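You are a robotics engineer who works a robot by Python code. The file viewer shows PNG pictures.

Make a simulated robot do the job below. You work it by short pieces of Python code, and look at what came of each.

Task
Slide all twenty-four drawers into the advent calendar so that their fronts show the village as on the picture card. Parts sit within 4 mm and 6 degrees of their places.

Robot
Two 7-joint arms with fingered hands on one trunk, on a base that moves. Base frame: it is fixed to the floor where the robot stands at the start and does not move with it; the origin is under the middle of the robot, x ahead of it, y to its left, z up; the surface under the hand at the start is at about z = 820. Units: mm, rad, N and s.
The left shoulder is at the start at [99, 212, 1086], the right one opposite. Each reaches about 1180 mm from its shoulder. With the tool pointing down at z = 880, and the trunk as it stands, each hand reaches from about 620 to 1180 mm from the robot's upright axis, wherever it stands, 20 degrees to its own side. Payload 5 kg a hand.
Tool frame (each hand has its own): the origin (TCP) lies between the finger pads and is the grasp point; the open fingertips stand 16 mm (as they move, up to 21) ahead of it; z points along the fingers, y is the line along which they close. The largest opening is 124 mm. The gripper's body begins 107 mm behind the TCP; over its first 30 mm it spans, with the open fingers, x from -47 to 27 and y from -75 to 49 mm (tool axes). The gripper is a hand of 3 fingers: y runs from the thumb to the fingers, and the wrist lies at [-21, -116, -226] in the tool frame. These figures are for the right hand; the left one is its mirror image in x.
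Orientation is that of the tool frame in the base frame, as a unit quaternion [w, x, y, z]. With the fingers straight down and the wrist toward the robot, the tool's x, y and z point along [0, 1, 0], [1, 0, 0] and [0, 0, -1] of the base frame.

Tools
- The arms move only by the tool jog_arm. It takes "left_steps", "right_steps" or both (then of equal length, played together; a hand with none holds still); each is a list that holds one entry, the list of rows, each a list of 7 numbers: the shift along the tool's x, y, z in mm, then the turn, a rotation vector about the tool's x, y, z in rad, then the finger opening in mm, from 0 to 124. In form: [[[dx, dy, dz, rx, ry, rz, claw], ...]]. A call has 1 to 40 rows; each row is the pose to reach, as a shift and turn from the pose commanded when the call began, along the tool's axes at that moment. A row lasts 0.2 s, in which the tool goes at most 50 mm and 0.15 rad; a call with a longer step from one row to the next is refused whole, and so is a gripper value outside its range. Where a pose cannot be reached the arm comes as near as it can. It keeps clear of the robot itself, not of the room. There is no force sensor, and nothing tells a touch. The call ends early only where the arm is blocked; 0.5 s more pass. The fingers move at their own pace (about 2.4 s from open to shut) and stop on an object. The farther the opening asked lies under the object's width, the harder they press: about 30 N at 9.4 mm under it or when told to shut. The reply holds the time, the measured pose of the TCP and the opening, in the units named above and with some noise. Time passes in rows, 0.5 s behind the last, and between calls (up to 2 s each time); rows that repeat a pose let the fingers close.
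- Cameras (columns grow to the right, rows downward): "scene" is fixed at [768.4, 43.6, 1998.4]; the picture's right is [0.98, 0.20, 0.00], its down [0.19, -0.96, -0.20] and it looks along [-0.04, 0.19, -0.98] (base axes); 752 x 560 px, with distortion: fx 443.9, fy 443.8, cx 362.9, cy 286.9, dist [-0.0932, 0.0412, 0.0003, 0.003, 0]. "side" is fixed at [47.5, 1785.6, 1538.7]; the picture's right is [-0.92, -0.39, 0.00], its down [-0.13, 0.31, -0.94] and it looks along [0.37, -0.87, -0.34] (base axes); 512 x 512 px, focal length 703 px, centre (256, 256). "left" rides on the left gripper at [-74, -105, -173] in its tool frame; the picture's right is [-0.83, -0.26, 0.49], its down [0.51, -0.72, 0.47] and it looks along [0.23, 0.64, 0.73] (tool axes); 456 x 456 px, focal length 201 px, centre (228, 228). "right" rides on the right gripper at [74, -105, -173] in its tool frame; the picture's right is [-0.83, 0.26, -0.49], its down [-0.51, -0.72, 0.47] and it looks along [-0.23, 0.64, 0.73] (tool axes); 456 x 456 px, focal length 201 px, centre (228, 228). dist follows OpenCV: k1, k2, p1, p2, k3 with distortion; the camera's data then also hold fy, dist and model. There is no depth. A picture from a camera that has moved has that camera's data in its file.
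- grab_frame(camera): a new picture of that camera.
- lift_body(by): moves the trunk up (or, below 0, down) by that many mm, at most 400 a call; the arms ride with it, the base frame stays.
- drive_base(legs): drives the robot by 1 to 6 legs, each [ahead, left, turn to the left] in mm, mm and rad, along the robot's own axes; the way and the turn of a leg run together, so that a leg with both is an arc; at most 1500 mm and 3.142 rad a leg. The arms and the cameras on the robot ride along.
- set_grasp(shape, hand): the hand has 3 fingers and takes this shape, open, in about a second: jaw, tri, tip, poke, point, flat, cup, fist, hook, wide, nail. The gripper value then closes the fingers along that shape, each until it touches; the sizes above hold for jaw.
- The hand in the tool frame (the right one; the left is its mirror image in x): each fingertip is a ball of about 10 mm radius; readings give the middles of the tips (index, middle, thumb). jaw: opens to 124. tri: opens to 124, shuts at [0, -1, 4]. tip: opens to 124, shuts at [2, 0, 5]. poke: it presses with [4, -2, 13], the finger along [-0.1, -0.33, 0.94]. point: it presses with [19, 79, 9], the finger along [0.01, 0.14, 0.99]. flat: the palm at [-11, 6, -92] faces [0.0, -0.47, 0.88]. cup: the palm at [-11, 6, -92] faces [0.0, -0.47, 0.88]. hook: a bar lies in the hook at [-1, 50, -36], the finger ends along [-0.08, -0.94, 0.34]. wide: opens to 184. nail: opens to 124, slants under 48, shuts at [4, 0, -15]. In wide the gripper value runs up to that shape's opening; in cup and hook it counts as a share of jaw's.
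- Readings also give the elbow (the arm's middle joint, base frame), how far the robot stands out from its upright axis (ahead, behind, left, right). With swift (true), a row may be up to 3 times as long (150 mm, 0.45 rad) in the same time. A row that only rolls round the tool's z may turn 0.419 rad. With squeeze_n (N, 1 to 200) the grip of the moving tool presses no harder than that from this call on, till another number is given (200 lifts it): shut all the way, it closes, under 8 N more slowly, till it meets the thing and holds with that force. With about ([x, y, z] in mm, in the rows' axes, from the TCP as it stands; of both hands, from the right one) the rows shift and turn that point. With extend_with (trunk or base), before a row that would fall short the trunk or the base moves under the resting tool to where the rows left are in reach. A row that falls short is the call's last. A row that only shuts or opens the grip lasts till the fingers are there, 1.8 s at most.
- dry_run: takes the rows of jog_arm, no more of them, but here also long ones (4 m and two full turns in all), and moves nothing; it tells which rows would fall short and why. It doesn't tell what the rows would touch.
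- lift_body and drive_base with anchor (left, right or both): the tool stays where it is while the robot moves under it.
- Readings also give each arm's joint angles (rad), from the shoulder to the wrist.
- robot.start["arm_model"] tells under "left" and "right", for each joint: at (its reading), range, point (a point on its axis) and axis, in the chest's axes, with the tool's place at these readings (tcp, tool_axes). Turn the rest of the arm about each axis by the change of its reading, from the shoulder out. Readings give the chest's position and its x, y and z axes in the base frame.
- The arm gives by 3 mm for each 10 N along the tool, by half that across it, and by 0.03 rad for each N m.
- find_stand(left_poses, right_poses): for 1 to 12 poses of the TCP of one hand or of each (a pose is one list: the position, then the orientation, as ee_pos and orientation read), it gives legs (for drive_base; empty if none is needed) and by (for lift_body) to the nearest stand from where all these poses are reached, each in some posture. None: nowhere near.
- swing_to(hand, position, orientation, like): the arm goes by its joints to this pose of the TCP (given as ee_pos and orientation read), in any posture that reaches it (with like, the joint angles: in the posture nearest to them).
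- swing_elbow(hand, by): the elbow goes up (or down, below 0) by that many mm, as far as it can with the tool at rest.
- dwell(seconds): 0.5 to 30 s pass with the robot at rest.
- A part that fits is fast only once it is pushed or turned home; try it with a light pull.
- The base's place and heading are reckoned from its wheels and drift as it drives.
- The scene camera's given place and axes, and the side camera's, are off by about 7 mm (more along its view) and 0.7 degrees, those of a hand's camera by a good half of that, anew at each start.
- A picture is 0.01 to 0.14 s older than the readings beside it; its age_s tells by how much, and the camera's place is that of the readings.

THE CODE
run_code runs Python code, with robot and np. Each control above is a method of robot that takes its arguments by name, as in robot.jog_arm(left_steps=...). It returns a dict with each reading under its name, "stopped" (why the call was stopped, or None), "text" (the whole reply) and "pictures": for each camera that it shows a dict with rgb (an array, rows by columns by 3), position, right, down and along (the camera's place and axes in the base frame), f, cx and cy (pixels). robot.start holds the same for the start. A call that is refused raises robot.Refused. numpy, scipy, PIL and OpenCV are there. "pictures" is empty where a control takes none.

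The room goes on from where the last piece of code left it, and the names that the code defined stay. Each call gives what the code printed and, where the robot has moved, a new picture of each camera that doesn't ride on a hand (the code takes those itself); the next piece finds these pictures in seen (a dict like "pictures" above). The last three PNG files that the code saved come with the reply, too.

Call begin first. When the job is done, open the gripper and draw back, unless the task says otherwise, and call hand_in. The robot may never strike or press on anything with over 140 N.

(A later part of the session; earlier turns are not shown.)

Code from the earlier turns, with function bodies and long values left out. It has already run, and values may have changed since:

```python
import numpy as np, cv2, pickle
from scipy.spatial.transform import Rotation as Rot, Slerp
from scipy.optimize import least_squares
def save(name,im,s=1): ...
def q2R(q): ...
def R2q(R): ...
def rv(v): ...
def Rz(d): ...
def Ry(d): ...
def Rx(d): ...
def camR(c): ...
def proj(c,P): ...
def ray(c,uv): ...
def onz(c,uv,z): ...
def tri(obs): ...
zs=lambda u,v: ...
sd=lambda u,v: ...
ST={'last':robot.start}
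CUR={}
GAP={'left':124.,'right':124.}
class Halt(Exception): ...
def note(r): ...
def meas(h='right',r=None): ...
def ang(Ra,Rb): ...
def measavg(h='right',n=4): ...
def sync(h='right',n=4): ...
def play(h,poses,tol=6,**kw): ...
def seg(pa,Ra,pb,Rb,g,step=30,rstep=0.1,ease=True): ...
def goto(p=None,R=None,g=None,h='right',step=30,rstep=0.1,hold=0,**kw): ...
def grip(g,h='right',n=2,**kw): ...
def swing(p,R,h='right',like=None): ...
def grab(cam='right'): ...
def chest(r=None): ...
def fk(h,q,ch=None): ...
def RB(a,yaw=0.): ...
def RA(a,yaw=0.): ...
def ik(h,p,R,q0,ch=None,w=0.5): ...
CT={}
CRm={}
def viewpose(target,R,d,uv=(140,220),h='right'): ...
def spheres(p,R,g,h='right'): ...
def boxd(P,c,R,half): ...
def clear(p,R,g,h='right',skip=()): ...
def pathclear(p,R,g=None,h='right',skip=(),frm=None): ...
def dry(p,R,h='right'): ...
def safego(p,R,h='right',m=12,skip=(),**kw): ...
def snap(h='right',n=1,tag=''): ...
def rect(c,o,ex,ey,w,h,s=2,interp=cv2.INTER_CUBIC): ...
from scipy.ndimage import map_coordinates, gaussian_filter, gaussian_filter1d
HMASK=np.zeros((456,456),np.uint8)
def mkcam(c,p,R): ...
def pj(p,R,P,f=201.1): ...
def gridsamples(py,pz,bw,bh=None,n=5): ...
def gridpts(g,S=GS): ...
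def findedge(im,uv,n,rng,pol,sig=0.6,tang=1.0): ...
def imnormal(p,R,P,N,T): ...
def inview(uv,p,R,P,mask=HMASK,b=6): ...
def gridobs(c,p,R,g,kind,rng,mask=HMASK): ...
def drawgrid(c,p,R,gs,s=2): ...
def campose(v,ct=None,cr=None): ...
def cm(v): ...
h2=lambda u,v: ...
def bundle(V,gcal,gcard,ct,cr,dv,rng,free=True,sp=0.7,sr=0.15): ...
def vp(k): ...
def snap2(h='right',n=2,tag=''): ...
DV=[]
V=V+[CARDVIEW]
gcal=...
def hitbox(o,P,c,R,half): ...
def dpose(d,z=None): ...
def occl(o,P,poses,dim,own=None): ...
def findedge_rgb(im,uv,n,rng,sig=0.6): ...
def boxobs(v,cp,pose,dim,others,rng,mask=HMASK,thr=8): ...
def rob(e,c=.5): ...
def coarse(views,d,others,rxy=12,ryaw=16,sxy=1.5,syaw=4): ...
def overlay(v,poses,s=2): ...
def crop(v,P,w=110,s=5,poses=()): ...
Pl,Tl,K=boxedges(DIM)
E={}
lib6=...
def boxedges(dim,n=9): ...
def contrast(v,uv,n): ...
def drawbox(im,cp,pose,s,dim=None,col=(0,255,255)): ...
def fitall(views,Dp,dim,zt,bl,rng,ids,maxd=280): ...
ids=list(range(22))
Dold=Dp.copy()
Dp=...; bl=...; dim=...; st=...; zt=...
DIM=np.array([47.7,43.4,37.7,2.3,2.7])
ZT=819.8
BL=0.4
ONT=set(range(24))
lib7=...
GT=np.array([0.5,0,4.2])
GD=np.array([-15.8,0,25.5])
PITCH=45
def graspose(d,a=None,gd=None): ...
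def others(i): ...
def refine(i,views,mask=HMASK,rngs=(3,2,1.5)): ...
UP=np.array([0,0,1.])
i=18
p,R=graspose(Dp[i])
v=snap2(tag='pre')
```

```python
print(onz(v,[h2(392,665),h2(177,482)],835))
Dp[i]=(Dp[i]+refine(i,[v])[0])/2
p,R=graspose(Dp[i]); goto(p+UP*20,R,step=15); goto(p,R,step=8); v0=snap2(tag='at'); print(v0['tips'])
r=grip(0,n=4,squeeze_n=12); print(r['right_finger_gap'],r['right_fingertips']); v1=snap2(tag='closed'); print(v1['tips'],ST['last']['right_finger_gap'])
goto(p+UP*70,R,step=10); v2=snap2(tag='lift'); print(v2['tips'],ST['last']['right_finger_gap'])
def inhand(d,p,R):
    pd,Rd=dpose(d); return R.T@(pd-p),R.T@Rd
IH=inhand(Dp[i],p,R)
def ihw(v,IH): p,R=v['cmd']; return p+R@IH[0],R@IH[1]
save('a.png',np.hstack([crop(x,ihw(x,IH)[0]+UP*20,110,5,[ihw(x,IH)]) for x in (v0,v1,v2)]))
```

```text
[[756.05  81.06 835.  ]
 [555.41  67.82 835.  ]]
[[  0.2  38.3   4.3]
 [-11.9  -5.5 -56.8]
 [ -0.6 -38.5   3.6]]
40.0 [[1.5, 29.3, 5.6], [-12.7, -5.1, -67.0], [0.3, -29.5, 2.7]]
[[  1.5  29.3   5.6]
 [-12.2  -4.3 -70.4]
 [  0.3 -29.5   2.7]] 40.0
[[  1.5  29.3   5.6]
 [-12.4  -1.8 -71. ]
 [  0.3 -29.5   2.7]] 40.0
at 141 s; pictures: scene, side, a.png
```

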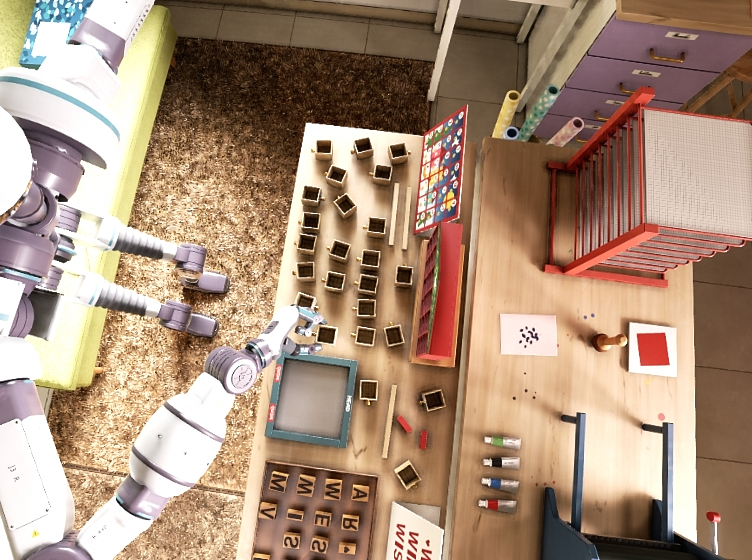

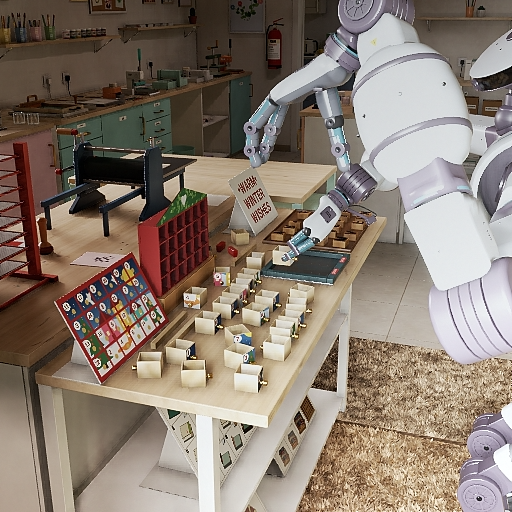

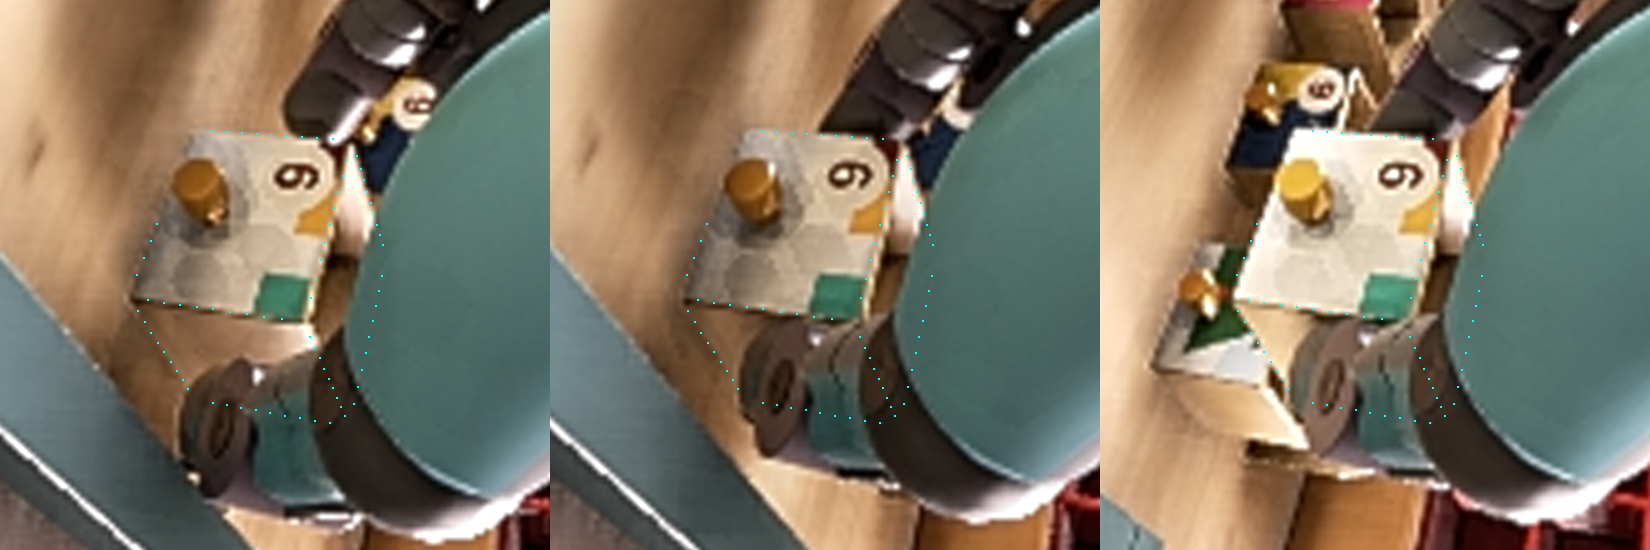

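```python
o,Rc=campose(v2); u0=pj(o,Rc,(ihw(v2,IH)[0]+UP*20)[None])[0]-55; print(u0)
poly=np.array([(182,395),(190,345),(225,305),(330,305),(350,300),(368,220),(400,150),(550,0),(550,550),(400,550),(190,490)])/5+u0
MASKC=np.zeros((456,456),np.uint8); cv2.fillPoly(MASKC,[np.round(poly).astype(np.int32)],1); MASKC[160:420,275:]=1
poly=np.array([(170,440),(185,375),(230,345),(310,345),(335,300),(362,220),(400,150),(550,0),(550,550),(400,550),(170,520)])/5+u0
MASKO=np.zeros((456,456),np.uint8); cv2.fillPoly(MASKO,[np.round(poly).astype(np.int32)],1); MASKO[160:420,275:]=1
lib8 = r'''
def inhand(d,p,R):
    pd,Rd=dpose(d); return R.T@(pd-p),R.T@Rd
def ihw(v,IH): p,R=v['cmd']; return p+R@IH[0],R@IH[1]
def pert(IH,x):
    """x: shift (drawer axes) of the pinch point and turn (deg) about it"""
    p,R=IH; R2=R@rv(np.radians(x[3:])); return p+R@(GD+x[:3])-R2@GD,R2
def fitinhand(views,IH,mask,sig=(.7,1,.5,1,1.5,1.5),rngs=(2.5,1.5,1.2),x0=None):
    x=np.zeros(6) if x0 is None else np.array(x0,float); Pl=boxedges(DIM)[0]; sig=np.array(sig,float)
    for rng in rngs:
        O=[]
        for v in views:
            cp=campose(v); ob=boxobs(v,cp,ihw(v,pert(IH,x)),DIM,[],rng,mask,thr=5)
            if ob is not None: O.append((v,cp,ob,contrast(v,ob[1],ob[2])))
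        def f(x):
            out=[]
            for v,cp,(idx,uv,n),c in O:
                p,R=ihw(v,pert(IH,x)); out.append(((pj(*cp,Pl[idx]@R.T+p)-uv)*n).sum(1)+BL*c)
            return np.concatenate(out)
        s=least_squares(lambda x:np.r_[rob(f(x),.4)/.35/np.sqrt(len(O)),x/sig],x); x=s.x
    e=f(x); return x,np.sqrt(np.diag(np.linalg.inv(s.jac.T@s.jac))),len(e),round(float(np.median(np.abs(e))),2)
'''
open('lib8.py','w').write(lib8); exec(lib8)
for x,m in ((v0,MASKO),(v1,MASKC),(v2,MASKC)): print(fitinhand([x],IH,m))
# left camera as an observer: find a pose
lp,lR=CUR['left']; print(lp, ST['last']['left_joint angles'])
for a,yaw,roll in [(30,-60,0),(45,-40,0),(45,-10,0),(20,-20,0)]:
    R=RB(a,yaw)@Rz(roll); p=viewpose((850,265,990),R,260,(300,228),'left'); q,e=ik('left',p,R,np.array(ST['last']['left_joint angles']))
    print(a,yaw,p,'cam',p+R@CT['left'],'along',R@CRm['left'][:,2],clear(p,R,0,'left'),q,round(e,1))
```

```text
[173.32 222.4 ]
(array([ 0.59,  0.15, -0.35,  0.61,  0.14, -0.67]), array([0.45, 0.27, 0.23, 0.38, 0.54, 0.43]), 45, 0.17)
(array([ 0.4 ,  0.23,  0.34, -0.01,  0.59, -0.13]), array([0.44, 0.27, 0.21, 0.47, 0.53, 0.5 ]), 37, 0.11)
(array([ 0.43,  0.23,  0.51, -0.4 ,  1.42,  0.02]), array([0.44, 0.26, 0.22, 0.48, 0.56, 0.5 ]), 41, 0.13)
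[ 417.4  722.4 1302.7] [0.695, 1.417, 0.822, 2.143, 1.651, -1.95, 0.496]
30 -60 [ 902.16  232.7  1073.91] cam [ 917.62  416.13 1190.47] along [-0.27 -0.81 -0.52] {'table': 235, 'drawers': 195, 'cal': 5, 'gable': -23, 'card': 174, 'sign': 431, 'rack': 139} [ 1.89  0.11 -0.57  0.67  1.5  -1.96 -2.2 ] 0.0
45 -40 [ 892.02  267.63 1085.04] cam [ 824.64  461.37 1158.51] along [ 0.11 -0.93 -0.35] {'table': 246, 'drawers': 205, 'cal': 16, 'gable': -12, 'card': 163, 'sign': 470, 'rack': 233} [ 1.7   0.44 -0.71  1.24  1.75 -1.45 -1.9 ] 0.1
45 -10 [ 885.07  288.28 1085.04] cam [ 729.85  422.38 1158.51] along [ 0.56 -0.75 -0.35] {'table': 246, 'drawers': 205, 'cal': 16, 'gable': -13, 'card': 170, 'sign': 468, 'rack': 278} [-0.89  2.4   1.42  1.58  1.95 -0.58 -1.33] 0.0
20 -20 [ 923.64  269.08 1063.25] cam [ 838.75  411.83 1204.28] along [ 0.22 -0.76 -0.61] {'table': 226, 'drawers': 188, 'cal': -4, 'gable': -9, 'card': 166, 'sign': 444, 'rack': 183} [ 1.87  0.33 -0.87  0.98  1.62 -1.53 -1.47] 0.0
at 141 s; pictures: none, as the robot has not moved
```

```python
lib9 = r'''
def armspheres(h,p,R,g,q=None):
    C,r=spheres(np.asarray(p,float),R,g,h)
    if q is None: return C,r
    pts=fk(h,q)[2]; w,e,s=pts[5],pts[3],pts[1]
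    C2=[w+(e-w)*t for t in np.linspace(.15,1,7)]+[e+(s-e)*t for t in np.linspace(.2,.8,4)]
    return np.vstack([C,C2]),np.r_[r,[60,75,80,70,65,70,80],[75]*4]
def sdist(A,B): return float((np.linalg.norm(A[0][:,None]-B[0][None],axis=2)-A[1][:,None]-B[1][None]).min())
def cellpose(i,j,out=0.,g=None):
    """drawer frame (bottom centre) with its front 'out' mm before the calendar's face, centred in the cell"""
    g=GCAL if g is None else g; R=Rz(g[3])
    return g[:3]+R@np.array([DIM[0]/2-out,-(j-2.5)*g[6],(1.5-i)*g[7]-DIM[2]/2]),R
def tcpfor(dp,IH):
    R=dp[1]@IH[1].T; return dp[0]-R@IH[0],R
'''
open('lib9.py','w').write(lib9); exec(lib9)
GCAL=gcal.copy(); GCAL[6:8]=49.05,43.02
qr=np.array(ST['last']['right_joint angles']); WR=[]
STN=np.array([770,400,1050.])
work=[tcpfor(cellpose(0,0,20),IH),tcpfor(cellpose(0,0,90),IH),tcpfor(cellpose(0,2,20),IH),(STN,RA(45,4.1))]+[graspose(Dp[k]) for k in (0,1,3,4,8)]+[(np.array([757,673,900.]),RA(10,0)),(np.array([640,640,920.]),RA(45,20))]
for p,R in work:
    q,e=ik('right',p,R,np.array([2.1,0.2,-1.7,1.8,.7,-.9,.2])); WR.append(armspheres('right',p,R,50,q))
WR=(np.vstack([w[0] for w in WR]),np.concatenate([w[1] for w in WR]))
rs=np.random.RandomState(0); cands=[]; tgt=STN+np.array([18,1,-8])
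for k in range(6000):
    el=rs.uniform(25,65); az=rs.uniform(55,125); d=rs.uniform(130,190)
    dirv=-np.array([np.cos(np.radians(el))*np.cos(np.radians(az)),np.cos(np.radians(el))*np.sin(np.radians(az)),np.sin(np.radians(el))])
    uv=(rs.uniform(290,370),rs.uniform(140,320)); n=CRm['left']@np.array([(uv[0]-228)/201.1,(uv[1]-228)/201.1,1]); n/=np.linalg.norm(n)
    R=rv(dirv*rs.uniform(-np.pi,np.pi))@Rot.align_vectors([dirv],[n])[0].as_matrix(); p=viewpose(tgt,R,d,uv,'left')
    if min(clear(p,R,10,'left').values())<35: continue
    s=sdist(spheres(p,R,10,'left'),WR)
    if s<30: continue
    o=p+R@CT['left']; Pg=gridpts(GCAL)[0][::5]; u=pj(o,R@CRm['left'],Pg); vis=inview(u,o,R@CRm['left'],Pg,HMASK[:,::-1]).mean()
    cands.append((vis,s,d,el,az,uv,p,R))
print(len(cands)); good=[]
for c in sorted(cands,key=lambda c:-c[0]+c[2]/300)[:70]:
    best=None
    for q0 in ([1.7,.45,-.7,1.3,1.7,-1.4,-1.9],[2.1,.5,1.5,1.5,-.8,-.9,0],[2.1,.5,-1.5,1.5,.8,-.9,0]):
        q,e=ik('left',c[6],c[7],np.array(q0))
        if e<1:
            s=sdist(armspheres('left',c[6],c[7],10,q),WR)
            if best is None or s>best[0]: best=(s,q)
    if best and best[0]>25: good.append(c+best); print(len(good)-1,np.round(c[:5],2),np.round(c[5]),c[6],'z',c[7][:,2],round(best[0]),best[1])
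    if len(good)>9: break
```

```text
0
at 141 s; pictures: none, as the robot has not moved
```

```python
WR0=[]
for p,R in work[:3]+work[4:]:
    q,e=ik('right',p,R,np.array([2.1,0.2,-1.7,1.8,.7,-.9,.2])); WR0.append(armspheres('right',p,R,50,q))
WR0=(np.vstack([w[0] for w in WR0]),np.concatenate([w[1] for w in WR0]))
rs=np.random.RandomState(1); cands=[]
for k in range(40000):
    S_=np.array([rs.uniform(650,800),rs.uniform(330,520),rs.uniform(1040,1220)]); tgt=S_+np.array([18,1,-8])
    el=rs.uniform(25,60); az=rs.uniform(30,110); d=rs.uniform(130,200)
    dirv=-np.array([np.cos(np.radians(el))*np.cos(np.radians(az)),np.cos(np.radians(el))*np.sin(np.radians(az)),np.sin(np.radians(el))])
    uv=(rs.uniform(310,385),rs.uniform(110,340)); n=CRm['left']@np.array([(uv[0]-228)/201.1,(uv[1]-228)/201.1,1]); n/=np.linalg.norm(n)
    ax=np.cross(n,dirv); R=rv(dirv*rs.uniform(-np.pi,np.pi))@rv(ax/np.linalg.norm(ax)*np.arccos(n@dirv)); p=viewpose(tgt,R,d,uv,'left')
    L=spheres(p,R,10,'left'); s=sdist(L,spheres(S_,RA(45,4.1),44))
    if s<30: continue
    if min(clear(p,R,10,'left').values())<35: continue
    s2=sdist(L,WR0)
    if s2<40: continue
    cands.append((s,s2,d,el,az,uv,p,R,S_))
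print(len(cands)); good=[]
for c in sorted(cands,key=lambda c:c[2]+c[4]*.6-min(c[0],55))[:120]:
    best=None
    for q0 in ([1.7,.45,-.7,1.3,1.7,-1.4,-1.9],[2.1,.5,1.5,1.5,-.8,-.9,0],[2.3,.7,-1.5,1.5,.8,-.9,0]):
        q,e=ik('left',c[6],c[7],np.array(q0))
        if e<1:
            s=sdist(armspheres('left',c[6],c[7],10,q),WR0)
            if best is None or s>best[0]: best=(s,q)
    if best and best[0]>35: good.append(c+best); print(len(good)-1,np.round(c[:5]),np.round(c[5]),'stn',c[8].round(),'tcp',c[6].round(),'z',c[7][:,2],round(best[0]),best[1])
    if len(good)>11: break
```

```text
906
0 [ 68.  41. 145.  51.  42.] [331. 115.] stn [ 771.  511. 1207.] tcp [ 910.  413. 1174.] z [ 0.42 -0.2  -0.88] 41 [ 2.19  0.53 -1.32  0.88  2.09 -1.65 -1.99]
1 [ 55.  64. 133.  60.  63.] [383. 161.] stn [ 738.  483. 1218.] tcp [ 905.  457. 1164.] z [ 0.25  0.1  -0.96] 52 [ 2.14  0.63 -1.22  1.07  1.82 -1.47 -1.17]
2 [ 68.  40. 140.  54.  56.] [359. 119.] stn [ 730.  455. 1210.] tcp [ 891.  476. 1126.] z [ 0.09  0.27 -0.96] 37 [ 2.16  0.6  -1.33  1.03  1.76 -1.58 -1.07]
3 [ 60.  93. 142.  47.  73.] [364. 152.] stn [ 788.  464. 1212.] tcp [ 948.  404. 1202.] z [ 0.44 -0.22 -0.87] 38 [ 2.08  0.54 -1.05  0.9   1.97 -1.44 -1.57]
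4 [ 80.  80. 153.  54.  55.] [363. 118.] stn [ 775.  425. 1209.] tcp [ 951.  396. 1165.] z [ 0.33  0.08 -0.94] 39 [ 2.15  0.43 -1.17  0.83  1.76 -1.55 -1.45]
5 [ 55.  49. 141.  28.  82.] [385. 178.] stn [ 746.  494. 1213.] tcp [ 913.  464. 1189.] z [ 0.27 -0.47 -0.84] 36 [ 1.91  0.72 -0.93  1.04  2.19 -1.26 -1.18]
6 [ 76.  66. 166.  59.  43.] [324. 126.] stn [ 797.  502. 1199.] tcp [ 948.  431. 1174.] z [ 0.46 -0.01 -0.89] 52 [ 2.19  0.42 -1.22  0.73  1.82 -1.71 -1.98]
7 [ 68.  40. 161.  56.  61.] [318. 162.] stn [ 764.  492. 1192.] tcp [ 900.  437. 1163.] z [ 0.36 -0.04 -0.93] 40 [ 2.19  0.57 -1.34  0.96  2.02 -1.61 -1.72]
8 [ 98.  47. 172.  49.  43.] [346. 151.] stn [ 731.  487. 1218.] tcp [ 884.  463. 1154.] z [ 0.04  0.09 -0.99] 38 [ 2.13  0.46 -1.12  0.74  1.81 -1.86 -1.4 ]
9 [ 54.  54. 147.  46.  83.] [363. 219.] stn [ 728.  508. 1204.] tcp [ 845.  426. 1225.] z [ 0.36 -0.45 -0.82] 54 [ 1.98  0.74 -0.97  1.2   2.23 -1.45 -1.54]
10 [ 51.  69. 144.  48.  82.] [366. 197.] stn [ 771.  501. 1215.] tcp [ 915.  517. 1147.] z [ 0.   -0.11 -0.99] 46 [ 2.05  0.66 -1.09  0.92  1.85 -1.45 -0.82]
11 [ 48.  67. 155.  44.  64.] [314. 175.] stn [ 791.  501. 1211.] tcp [ 896.  413. 1212.] z [ 0.37 -0.42 -0.83] 47 [ 2.1   0.51 -1.02  0.82  2.09 -1.77 -1.99]
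at 141 s; pictures: none, as the robot has not moved
```

```python
c=good[9]; LP,LR,STN,LQ=c[6],c[7],c[8],c[10]
note(robot.set_grasp(shape='fist',hand='left')); GAP['left']=0.
print(ST['last']['left_finger_gap'],ST['last']['left_fingertips'])
swing(LP+UP*90+np.array([-40,40,0]),LR,'left',like=LQ); goto(LP,LR,h='left'); print(ST['last']['left_joint angles'],ST['last']['left_elbow'],meas('left')[0],LP,ST['last']['left_fingertips'])
LS=armspheres('left',LP,LR,0,np.array(ST['last']['left_joint angles']))
def leftclear(p,R,frm=None):
    p0,R0=frm or CUR['right']; return min(sdist(spheres(a,b,50),LS) for a,b,_ in seg(p0,R0,p,R,0,15,.05,False))
RS=RA(45,4.1)
w=np.array([700,400,1080.]); print(leftclear(w,RS),leftclear(STN,RS,(w,RS)))
safego(w,RS)
```

```text
0.0 [[-7.8, -6.9, -66.4], [14.4, -8.5, -62.9], [-26.7, 23.9, -24.3]]
[1.967, 0.75, -0.995, 1.196, 2.248, -1.429, -1.559] [434.5, 735.1, 1204.2] [ 844.3  425.8 1226.5] [ 845.09  425.88 1225.38] [[-8.3, -6.6, -70.2], [14.1, -7.8, -68.6], [-27.0, 20.6, -23.3]]
142.37844576566124 31.67246101022033
at 153 s; pictures: scene, side
```

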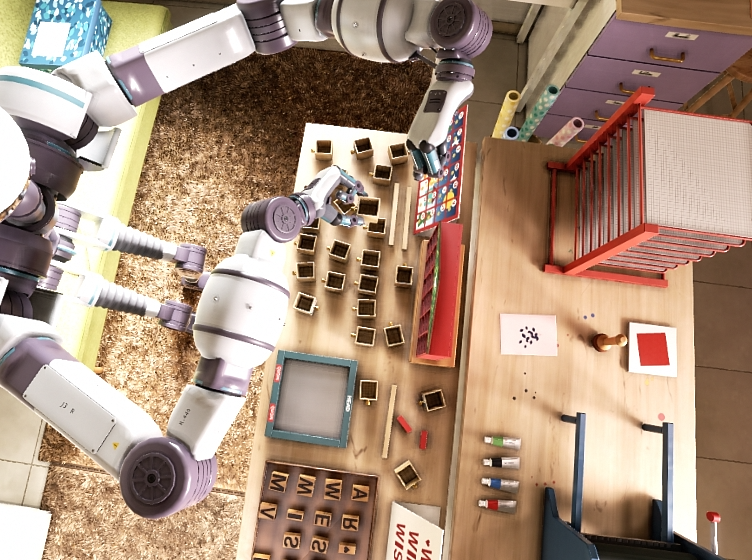

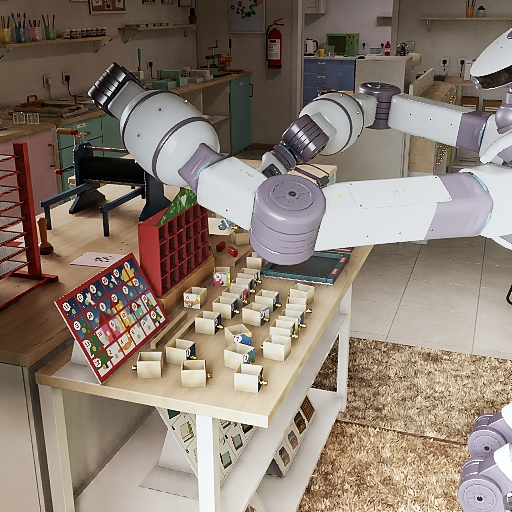

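```python
STN=np.array([726,497,1194.]); print(leftclear(STN,RS))
safego(STN,RS,step=20); vl=snap2('left',n=3); vr=snap2('right')
print(fitinhand([vr],IH,MASKC))
im=cv2.resize(vl['rgb'],None,fx=2,fy=2,interpolation=cv2.INTER_CUBIC); drawbox(im,campose(vl),ihw(vr,IH),2); save('a.png',im)
```

```text
45.03601723950513
(array([ 0.63, -0.42,  0.35, -0.4 ,  2.02, -0.43]), array([0.44, 0.26, 0.23, 0.48, 0.58, 0.5 ]), 40, 0.15)
at 156 s; pictures: scene, side, a.png
```

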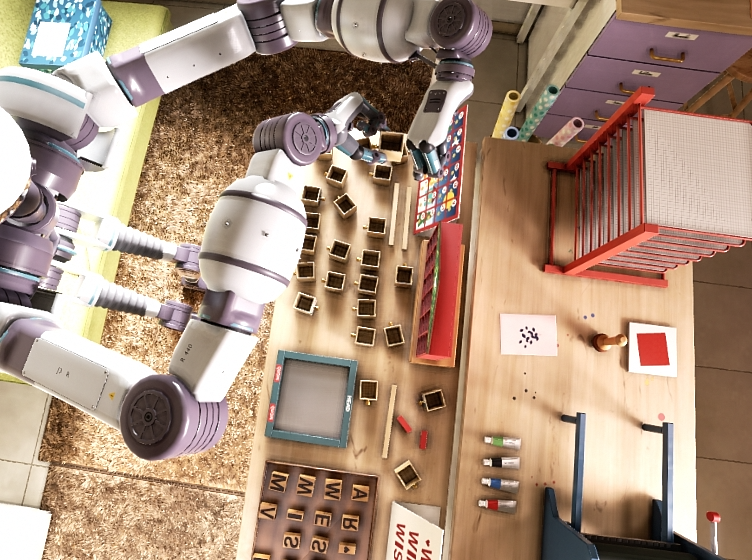

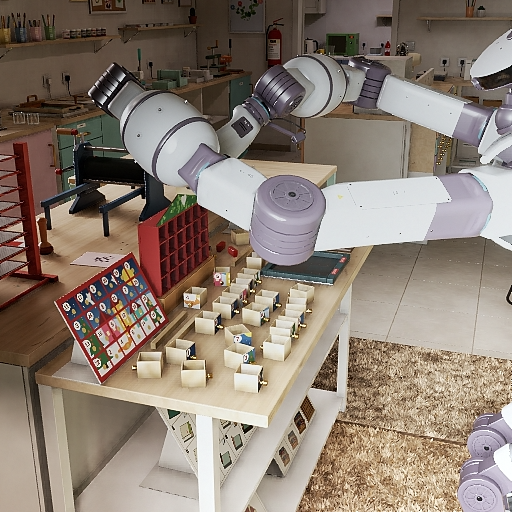

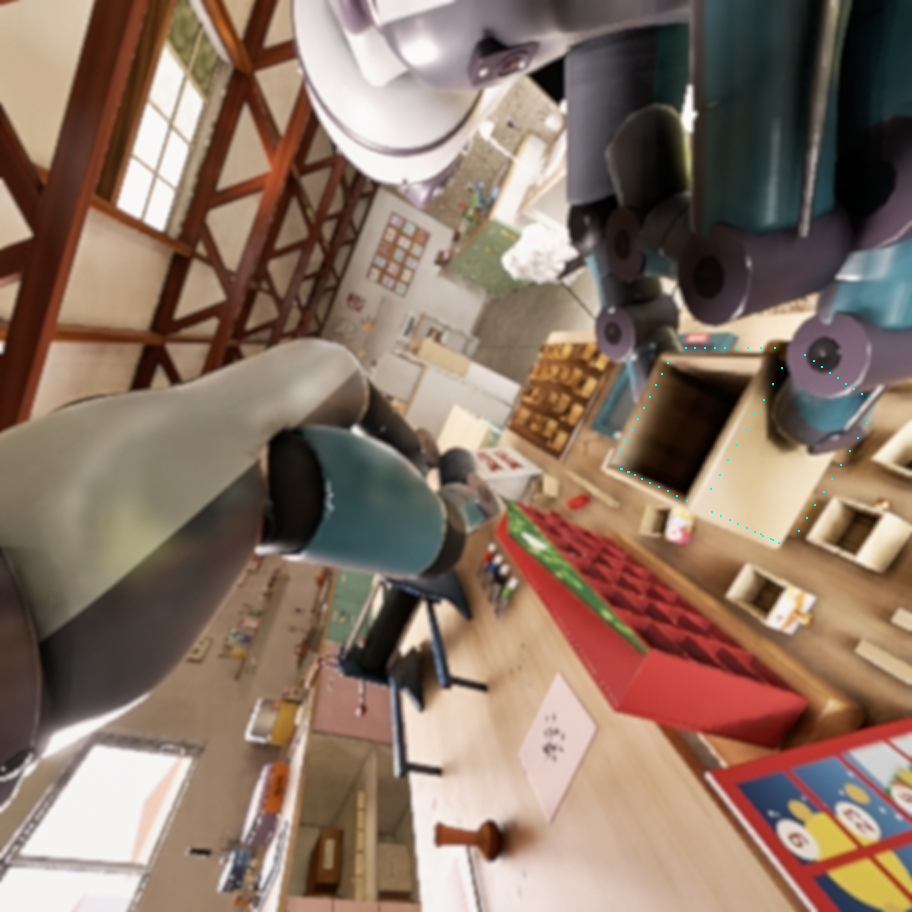

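```python
SV=[(vl,(STN.copy(),RS.copy()),ST['last']['time'])]
def stnview(p,R):
    c=leftclear(p,R)
    if c<25: print('skip',p,c); return
    safego(p,R,step=20); v=snap2('left',n=2); SV.append((v,(np.array(p,float),R.copy()),ST['last']['time']))
for dp,R in [((-25,-10,0),RS),((15,-45,0),RS),((0,-5,-40),RS),((0,0,0),RS),((0,-15,-5),RA(45,35)),((0,-20,-10),RA(45,55)),((0,-15,-10),RA(65,20)),((5,-20,-10),Rx(-25)@RA(45,15)),((0,-15,-15),Rx(20)@RA(45,15)),((0,0,0),RS)]:
    stnview(STN+np.array(dp,float),R)
print([s[2] for s in SV],ST['last']['right_fingertips'],ST['last']['left_joint angles'])
vr=snap2('right'); print(fitinhand([vr],IH,MASKC))
ims=[s[0]['rgb'][110:340,226:456] for s in SV]
while len(ims)%6: ims.append(ims[0]*0)
save('a.png',np.vstack([np.hstack(ims[i:i+6]) for i in range(0,len(ims),6)]),1.3)
```

```text
[156.3, 157.7, 159.6, 161.6, 163.8, 166.5, 168.8, 171.8, 174.9, 177.9, 180.3] [[0.7, 28.1, 5.3], [-12.4, -1.8, -71.0], [0.9, -31.6, 3.2]] [2.002, 0.756, -1.021, 1.196, 2.267, -1.426, -1.559]
(array([ 0.49, -1.03,  0.01, -0.  ,  2.76, -0.26]), array([0.44, 0.27, 0.23, 0.47, 0.57, 0.51]), 41, 0.16)
at 181 s; pictures: scene, side, a.png
```

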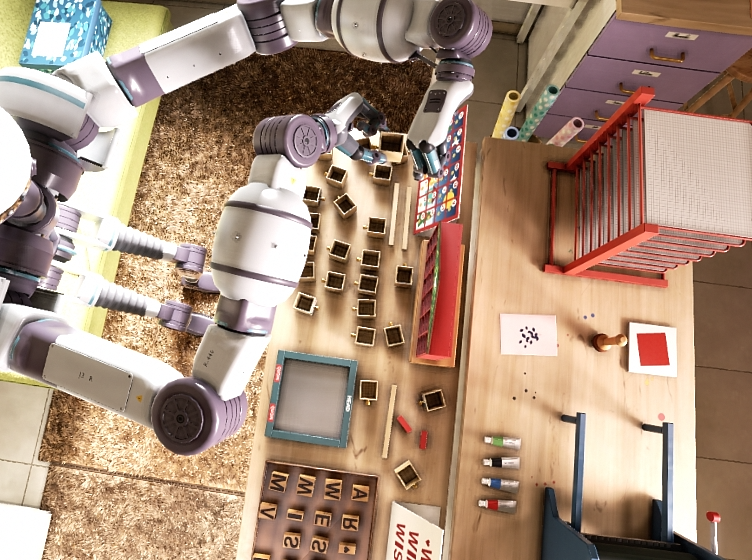

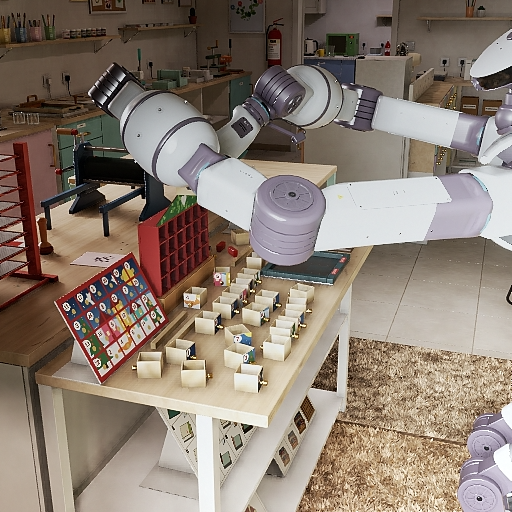

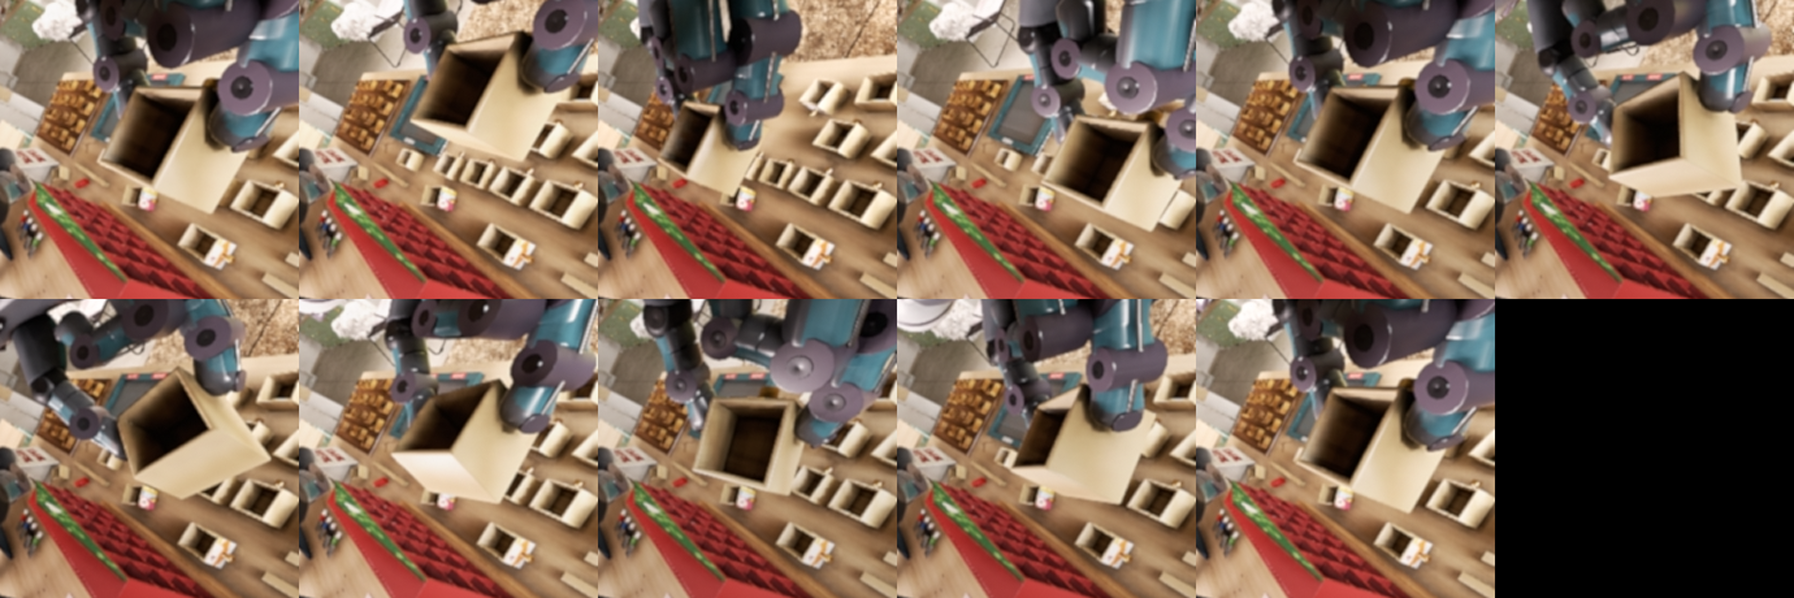

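```python
safego(np.array([700,400,1080.]),RS); p,R=graspose(Dp[18]); safego(p+UP*110,R); goto(p+UP*12,R,step=15)
def watch(n,dt,lab):
    for k in range(n):
        note(robot.dwell(seconds=dt)); v=snap2(); x=fitinhand([v],IH,MASKC,sig=(1,2,1,2,5,2),x0=(.5,-.5,0,0,2,0))
        print(lab,ST['last']['time'],ST['last']['right_finger_gap'],v['tips'][[0,2]].ravel(),x[0])
watch(3,6,'sq12')
grip(35,n=3,squeeze_n=200)
watch(5,6,'pos35')
```

```text
sq12 195.2 39.4 [  0.7  28.1   5.3  -0.1 -31.3   3.9] [ 0.82 -1.19  0.19 -0.01  2.    0.45]
sq12 201.7 40.1 [  0.7  28.1   5.3  -0.1 -30.5   2.8] [ 0.92 -0.8   0.28 -0.76  2.45  0.1 ]
sq12 208.2 40.5 [  0.7  28.1   5.3   0.3 -30.6   3.9] [ 0.81 -0.86  0.29 -0.7   2.54 -0.02]
pos35 215.8 38.8 [  0.7  28.1   5.3   0.4 -30.9   3.2] [ 1.11 -0.79  0.08 -0.05  2.57  0.29]
pos35 222.4 38.8 [  0.7  28.1   5.3   1.3 -30.8   4.5] [ 1.   -0.76 -0.07  0.35  2.81  0.07]
pos35 228.9 38.8 [  0.7  28.1   5.3   0.2 -31.8   3.6] [ 1.17 -0.62  0.06 -0.16  2.65  0.21]
pos35 235.4 38.8 [  0.7  28.1   5.3   0.2 -31.8   3.6] [ 1.07 -0.68  0.06 -0.04  2.45  0.16]
pos35 241.9 38.7 [  0.7  28.1   5.3   1.  -30.2   2.4] [ 1.05 -0.02 -0.04 -0.24  2.77 -0.69]
at 242 s; pictures: scene, side
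```

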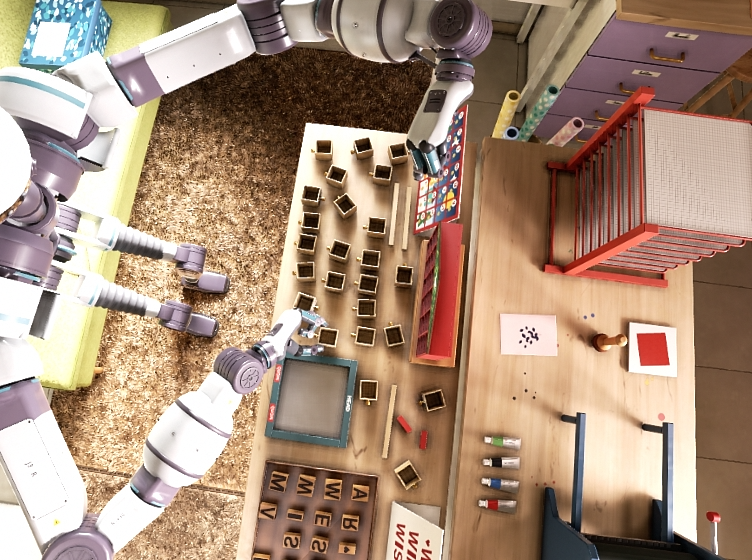

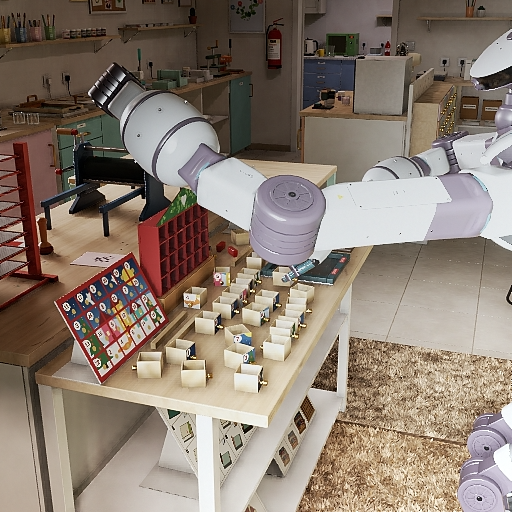

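```python
SVold=SV; SV=[]
goto(p+UP*110,R); safego(np.array([700,400,1080.]),RS)
def stnview(p,R):
    c=leftclear(p,R)
    if c<25: print('skip',p,c); return
    safego(p,R,step=20); v=snap2('left',n=3); vr=snap2('right'); SV.append((v,vr,ST['last']['time']))
for dp,R in [((0,0,0),RS),((-25,-10,0),RS),((15,-45,0),RS),((0,-5,-40),RS),((0,-15,-5),RA(45,35)),((0,-20,-10),RA(45,55)),((0,-15,-10),RA(65,20)),((5,-20,-10),Rx(-25)@RA(45,15)),((0,-15,-15),Rx(20)@RA(45,15)),((0,-15,-5),RA(45,35)),((0,0,0),RS)]:
    stnview(STN+np.array(dp,float),R)
lib10 = r'''
def fingermask(cp,tcp,g=40):
    """rough mask of the right hand's fingers as seen by another camera"""
    o,Rc=cp; p,R=tcp; m=np.zeros((456,456),np.uint8); t=g/2+10
    L=[(1,t,5,13),(1,t+3,-8,15),(1,t+8,-20,18),(1,t+14,-35,18),(1,t+20,-50,20),(-13,15,-35,17),(-13,0,-55,15),(-13,35,-45,20)]
    for x,y,z,r in L:
        c=p+R@np.array([x,y,z]); X=(c-o)@Rc
        ph=np.linspace(0,6.28,20); d=(c-o)/np.linalg.norm(c-o); a=np.cross(d,[0,0,1.]); a/=np.linalg.norm(a); b=np.cross(d,a)
        if X[2]>r+5: cv2.fillConvexPoly(m,cv2.convexHull(np.round(pj(o,Rc,c+r*(np.outer(np.cos(ph),a)+np.outer(np.sin(ph),b)))).astype(np.int32)),1)
    return m
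def leftobs(vl,cp,tcp,IHx,rng):
    p,R=tcp; pose=(p+R@IHx[0],R@IHx[1]); o,Rc=cp
    Pl,Tl,K=boxedges(DIM); P=Pl@pose[1].T+pose[0]; T=Tl@pose[1].T; uv=pj(o,Rc,P)
    ok=inview(uv,o,Rc,P,fingermask(cp,tcp))&~occl(o,P,[],DIM,pose)
    t=pj(o,Rc,P+T*.5)-uv; t/=np.linalg.norm(t,axis=1,keepdims=True); n=np.c_[-t[:,1],t[:,0]]
    N=np.where(Tl[:,1:2]==1,np.sign(Pl[:,0:1])*np.array([1,0,0]),np.sign(Pl[:,1:2])*np.array([0,1,0]))@pose[1].T
    m=((pj(o,Rc,P+N*.5)-uv)*n).sum(1)*2; n[(K<2)&(m<0)]*=-1
    near=((o-P)*N).sum(1)>0       # wall whose outer face is seen
    ok&=~((K==0)&near)            # rim to outer face: no contrast
    ok&=~((K==1)&~near)           # rim to inner face: little contrast
    idx=np.where(ok)[0]; im=vl['rgb'].astype(np.float32); off,st=findedge_rgb(im,uv[idx],n[idx],rng,sig=.8)
    rim=K[idx]==1
    if rim.any(): off[rim],st[rim]=findedge(im.mean(2),uv[idx][rim],n[idx][rim],rng,np.ones(rim.sum()),sig=.8)
    k=st>5; u=(uv[idx]+off[:,None]*n[idx])[k]
    g=im.mean(2); f=lambda Q:map_coordinates(g,(Q-.5).T[::-1],order=1,mode='nearest'); a,b=f(u+n[idx][k]*2),f(u-n[idx][k]*2)
    return idx[k],u,n[idx][k],(b-a)/(a+b+20)
'''
open('lib10.py','w').write(lib10); exec(lib10)
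def stnbundle(SV,LC,x,bl,rng):
    Pl=boxedges(DIM)[0]; OL=[leftobs(vl,LC,vr['cmd'],pert(IH,x),rng) for vl,vr,_ in SV]; OR=[]
    for vl,vr,_ in SV:
        ob=boxobs(vr,campose(vr),ihw(vr,pert(IH,x)),DIM,[],1.5,MASKC,thr=5); OR.append(ob+(contrast(vr,ob[1],ob[2]),))
    def f(z,det=False):
        o=LC[0]+z[:3]; Rc=rv(np.radians(z[3:6]))@LC[1]; ih=pert(IH,z[6:12]); d=z[13:].reshape(-1,3); rl=[];rr=[]
        for k,(vl,vr,_) in enumerate(SV):
            p,R=ihw(vr,ih); i,uv,n,c=OL[k]; rl.append(((pj(o,Rc,Pl[i]@R.T+p+d[k])-uv)*n).sum(1)+z[12]*c)
            i,uv,n,c=OR[k]; rr.append(((pj(*campose(vr),Pl[i]@R.T+p)-uv)*n).sum(1)+BL*c)
        if det: return rl,rr
        return np.r_[rob(np.concatenate(rl),.5)/.5,rob(np.concatenate(rr),.4)/.35/2,d.ravel()/.35]
    s=least_squares(f,np.r_[np.zeros(6),x,bl,np.zeros(3*len(SV))]); z=s.x
    return (LC[0]+z[:3],rv(np.radians(z[3:6]))@LC[1]),z[6:12],z[12],z[13:].reshape(-1,3),f(z,True),np.sqrt(np.diag(np.linalg.inv(s.jac.T@s.jac)))[:13]
LC=campose(SV[0][0]); LC0=LC; x=np.array([1,-.7,0,0,2.6,0]); blL=.5
# seed: shift so that the rear corners match (from the earlier picture)
Pc=np.array([[23.85,21.7,0],[23.85,21.7,37.7],[23.85,-21.7,37.7]]); pw,Rw=ihw(SV[0][1],pert(IH,x)); obs=np.array([[778,546],[686,503],[603,465]])/2
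s=least_squares(lambda t:np.r_[(pj(LC[0]+t,LC[1],Pc@Rw.T+pw)-obs).ravel(),t*.1],np.zeros(3)); print(s.x); LC=(LC[0]+s.x,LC[1])
for rng in (5,4,3,2,2):
    LC,x,blL,d,(rl,rr),sg=stnbundle(SV,LC,x,blL,rng); print(LC[0]-LC0[0],np.degrees(Rot.from_matrix(LC[1]@LC0[1].T).as_rotvec()),x,round(blL,2),np.median(np.abs(np.concatenate(rl))))
print(sg); print(np.c_[d,[len(e) for e in rl],[np.median(np.abs(e)) for e in rl]])
def lcrop(vl,vr,ih,s=3,lc=None):
    im=cv2.resize(vl['rgb'],None,fx=s,fy=s,interpolation=cv2.INTER_CUBIC); drawbox(im,lc or LC,ihw(vr,ih),s); return im[150*s:300*s,285*s:455*s]
save('a.png',np.vstack([np.hstack([lcrop(SV[k][0],SV[k][1],pert(IH,x)) for k in ks]) for ks in ((0,4,5),(6,7,10))]))
```

```text
[-0.1  -0.1  -5.76]
[-3.99 -0.34 -3.64] [-0.25  0.33  0.85] [ 0.   -1.76  0.35 -0.14  4.95  0.59] 0.15 0.5602904960486796
[-5.86  0.52  0.08] [ 0.33 -0.5   0.77] [ 0.25 -1.62  0.13 -0.44  4.9   0.98] 1.13 0.36826135331675397
[-5.9   0.97 -0.2 ] [ 0.28 -0.63  0.67] [ 0.73 -1.29 -0.12 -0.37  4.74  0.86] 0.85 0.3486995940157536
[-5.72  0.86  0.32] [ 0.46 -0.63  0.63] [ 0.87 -1.21 -0.18 -0.26  4.82  0.78] 0.88 0.30746647440988695
[-5.76  0.75  0.44] [ 0.51 -0.64  0.64] [ 0.88 -1.21 -0.2  -0.2   4.84  0.77] 0.87 0.29783786776856
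[0.71 0.56 0.57 0.23 0.2  0.27 0.25 0.16 0.13 0.23 0.21 0.25 0.13]
[[ 0.83  0.03 -0.06 45.    0.43]
 [-0.21  0.7   0.13 53.    0.67]
 [ 1.01 -0.32  0.48 47.    0.53]
 [ 0.11  0.31 -0.65 49.    0.33]
 [-0.51 -0.21  0.33 54.    0.26]
 [-0.17 -0.83  0.73 51.    0.26]
 [-0.57  0.17  0.02 66.    0.22]
 [-0.41  0.28 -0.27 47.    0.17]
 [-0.08 -0.1   0.26 57.    0.17]
 [ 0.18 -0.25 -0.25 59.    0.25]
 [-0.18  0.22 -0.72 48.    0.47]]
at 281 s; pictures: scene, side, a.png
```

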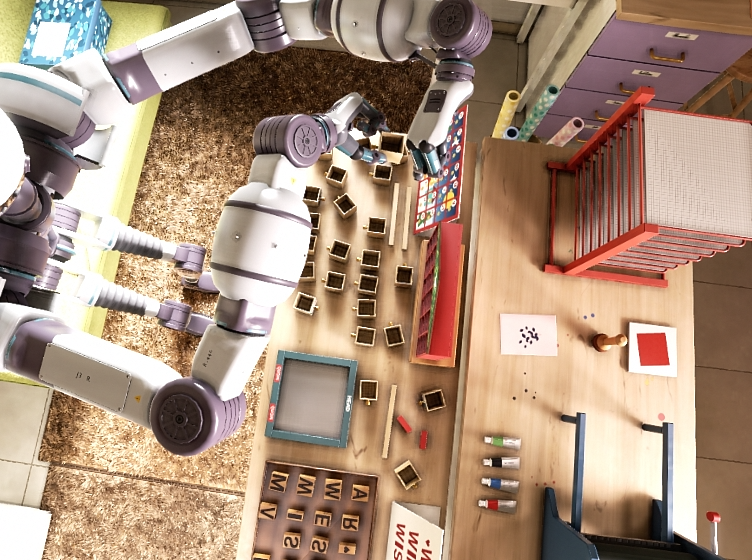

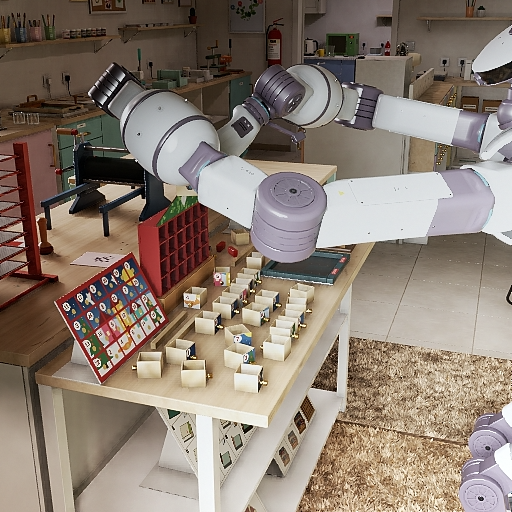

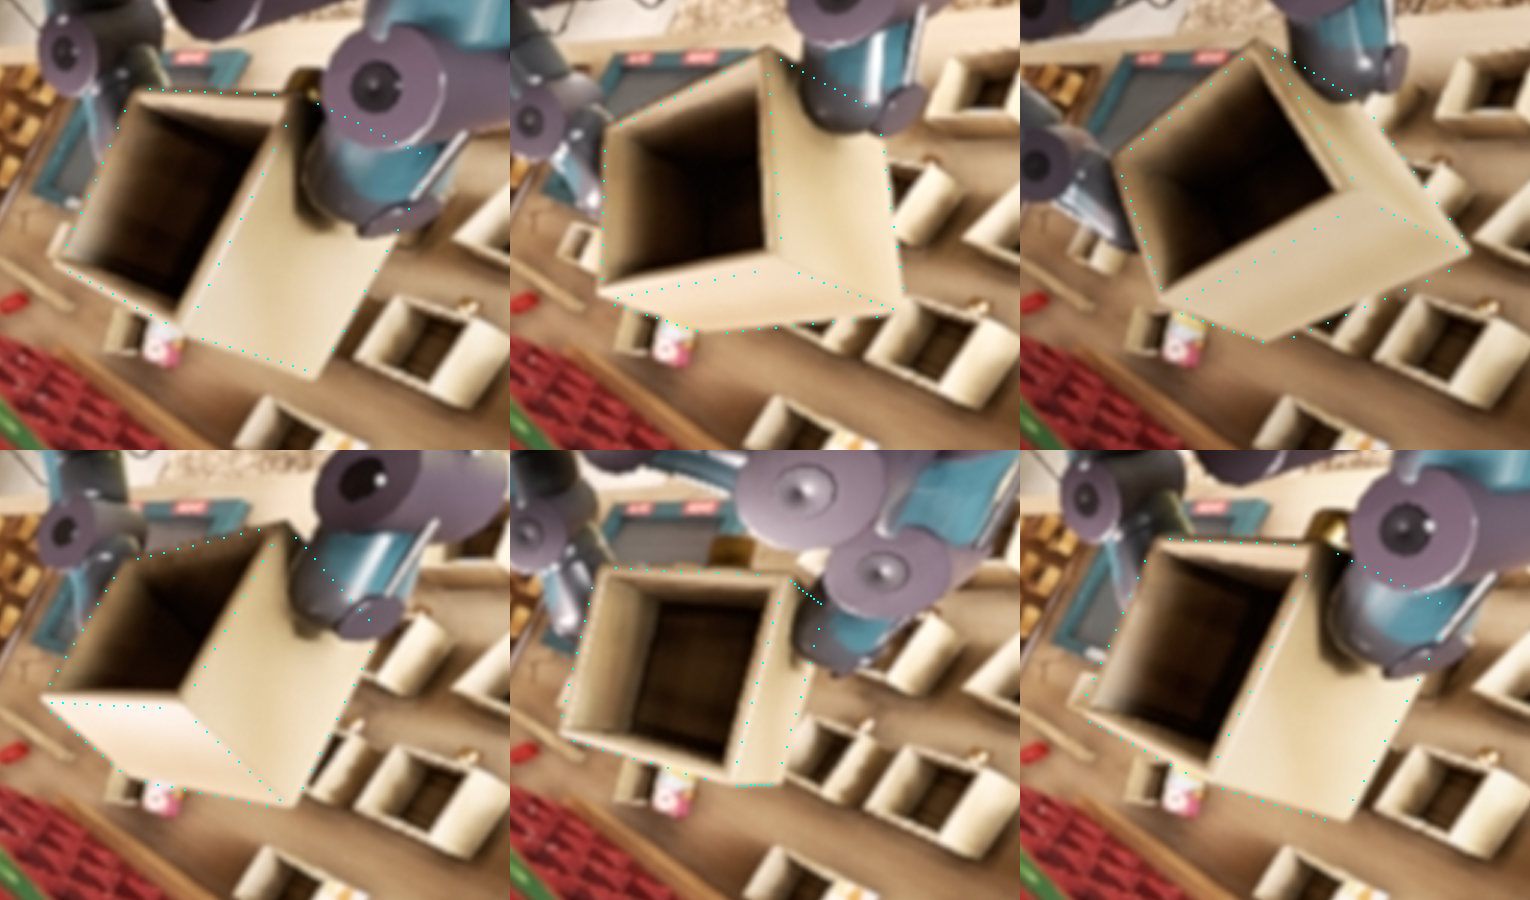

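```python
lib11 = r'''
def fitboth(pairs,IH,x0,sig=(1.5,2,1.5,2,5,3),rngs=(4,2.5,2),sd=.35,useR=True):
    Pl=boxedges(DIM)[0]; x=np.array(x0,float); sig=np.array(sig,float); d=np.zeros(3*len(pairs))
    for rng in rngs:
        OL=[leftobs(vl,LC,vr['cmd'],pert(IH,x),rng) for vl,vr in pairs]; OR=[]
        for vl,vr in pairs:
            ob=boxobs(vr,campose(vr),ihw(vr,pert(IH,x)),DIM,[],max(1.2,rng*.6),MASKC,thr=5); OR.append(ob+(contrast(vr,ob[1],ob[2]),))
        def f(z,det=False):
            ih=pert(IH,z[:6]); d=z[6:].reshape(-1,3); rl=[];rr=[]
            for k,(vl,vr) in enumerate(pairs):
                p,R=ihw(vr,ih); i,uv,n,c=OL[k]; rl.append(((pj(*LC,Pl[i]@R.T+p+d[k])-uv)*n).sum(1)+blL*c)
                i,uv,n,c=OR[k]; rr.append(((pj(*campose(vr),Pl[i]@R.T+p)-uv)*n).sum(1)+BL*c)
            if det: return np.concatenate(rl),np.concatenate(rr)
            return np.r_[rob(np.concatenate(rl),.5)/.5,rob(np.concatenate(rr),.4)/.35/np.sqrt(len(pairs))*useR,d.ravel()/sd,z[:6]/sig]
        s=least_squares(f,np.r_[x,d]); x=s.x[:6]; d=s.x[6:]
    rl,rr=f(s.x,True)
    return x,np.sqrt(np.diag(np.linalg.inv(s.jac.T@s.jac)))[:6],(len(rl),round(float(np.median(np.abs(rl))),2),len(rr),round(float(np.median(np.abs(rr))),2))
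def rear(x):
    p,R=pert((np.zeros(3),np.eye(3)),x); return p+R@np.array([DIM[0]/2,0,DIM[2]/2])-np.array([DIM[0]/2,0,DIM[2]/2])
'''
open('lib11.py','w').write(lib11); exec(lib11)
for vl,vr,t in SV:
    a=fitboth([(vl,vr)],IH,x); b=fitinhand([vr],IH,MASKC,sig=(1.5,2,1.5,2,5,3),x0=x)
    print(t,a[0],rear(a[0]),a[2],'| R only',b[0],rear(b[0]))
print(a[1])
```

```text
250.5 [ 1.74 -0.67 -0.33  0.51  4.34  0.18] [ 1.12 -0.48 -3.31] (48, 0.27, 40, 0.18) | R only [ 0.89 -1.51  0.16 -0.65  5.47  2.63] [ 0.04  0.2  -3.6 ]
252.4 [ 2.04 -0.16 -0.35 -0.61  4.59 -0.7 ] [ 1.38 -0.72 -3.5 ] (60, 0.33, 42, 0.12) | R only [ 1.02 -1.34 -0.05 -0.41  5.31  2.79] [ 0.19  0.51 -3.69]
255.1 [ 1.04 -0.78  0.02 -0.71  4.6  -1.4 ] [ 0.36 -1.84 -3.14] (50, 0.36, 42, 0.12) | R only [ 1.19 -0.91 -0.16 -1.02  5.88  1.02] [ 0.29 -0.37 -4.19]
257.9 [ 1.34 -0.81 -0.33 -0.09  5.37  0.2 ] [ 0.54 -0.69 -4.01] (50, 0.28, 42, 0.18) | R only [ 1.17 -0.81 -0.1  -0.77  5.07 -0.55] [ 0.43 -1.3  -3.58]
261.2 [ 0.52 -1.47  0.15 -0.43  4.26  0.59] [-0.08 -1.12 -2.78] (57, 0.22, 42, 0.22) | R only [ 1.59 -0.95 -0.28 -0.71  6.32  1.7 ] [ 0.6   0.11 -4.61]
264.1 [-0.3  -1.88  0.45  0.14  4.47  0.56] [-0.94 -1.48 -2.63] (65, 0.23, 43, 0.19) | R only [-0.33 -1.89  0.51  0.18  4.9  -0.44] [-1.04 -2.17 -2.86]
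267.7 [ 0.43 -1.39 -0.26 -0.44  4.93  0.51] [-0.29 -1.11 -3.65] (67, 0.2, 44, 0.18) | R only [ 0.2  -1.57 -0.15 -0.52  5.04  0.58] [-0.54 -1.25 -3.61]
271.2 [ 0.64 -1.32 -0.49  0.03  5.11  0.7 ] [-0.11 -0.83 -4.  ] (47, 0.2, 48, 0.24) | R only [ 0.17 -1.59 -0.25 -0.63  5.48  0.98] [-0.65 -1.   -4.01]
274.6 [ 0.88 -1.43 -0.13  0.28  4.94  0.56] [ 0.15 -1.01 -3.52] (57, 0.21, 41, 0.18) | R only [ 0.82 -1.6  -0.   -1.13  6.55  2.43] [-0.23 -0.11 -4.49]
277.5 [ 0.78 -1.63 -0.32 -0.62  5.25  0.94] [ 0.   -1.07 -3.93] (60, 0.22, 42, 0.21) | R only [ 1.19 -1.19 -0.49 -1.89  6.95  1.5 ] [ 0.08 -0.46 -5.25]
280.6 [ 0.77 -1.33 -0.86 -0.18  6.97  0.7 ] [-0.33 -0.88 -5.62] (51, 0.26, 45, 0.12) | R only [ 0.86 -1.44 -0.89 -0.61  7.5   2.11] [-0.37 -0.09 -6.02]
[0.26 0.19 0.14 0.22 0.27 0.3 ]
at 281 s; pictures: none, as the robot has not moved
```

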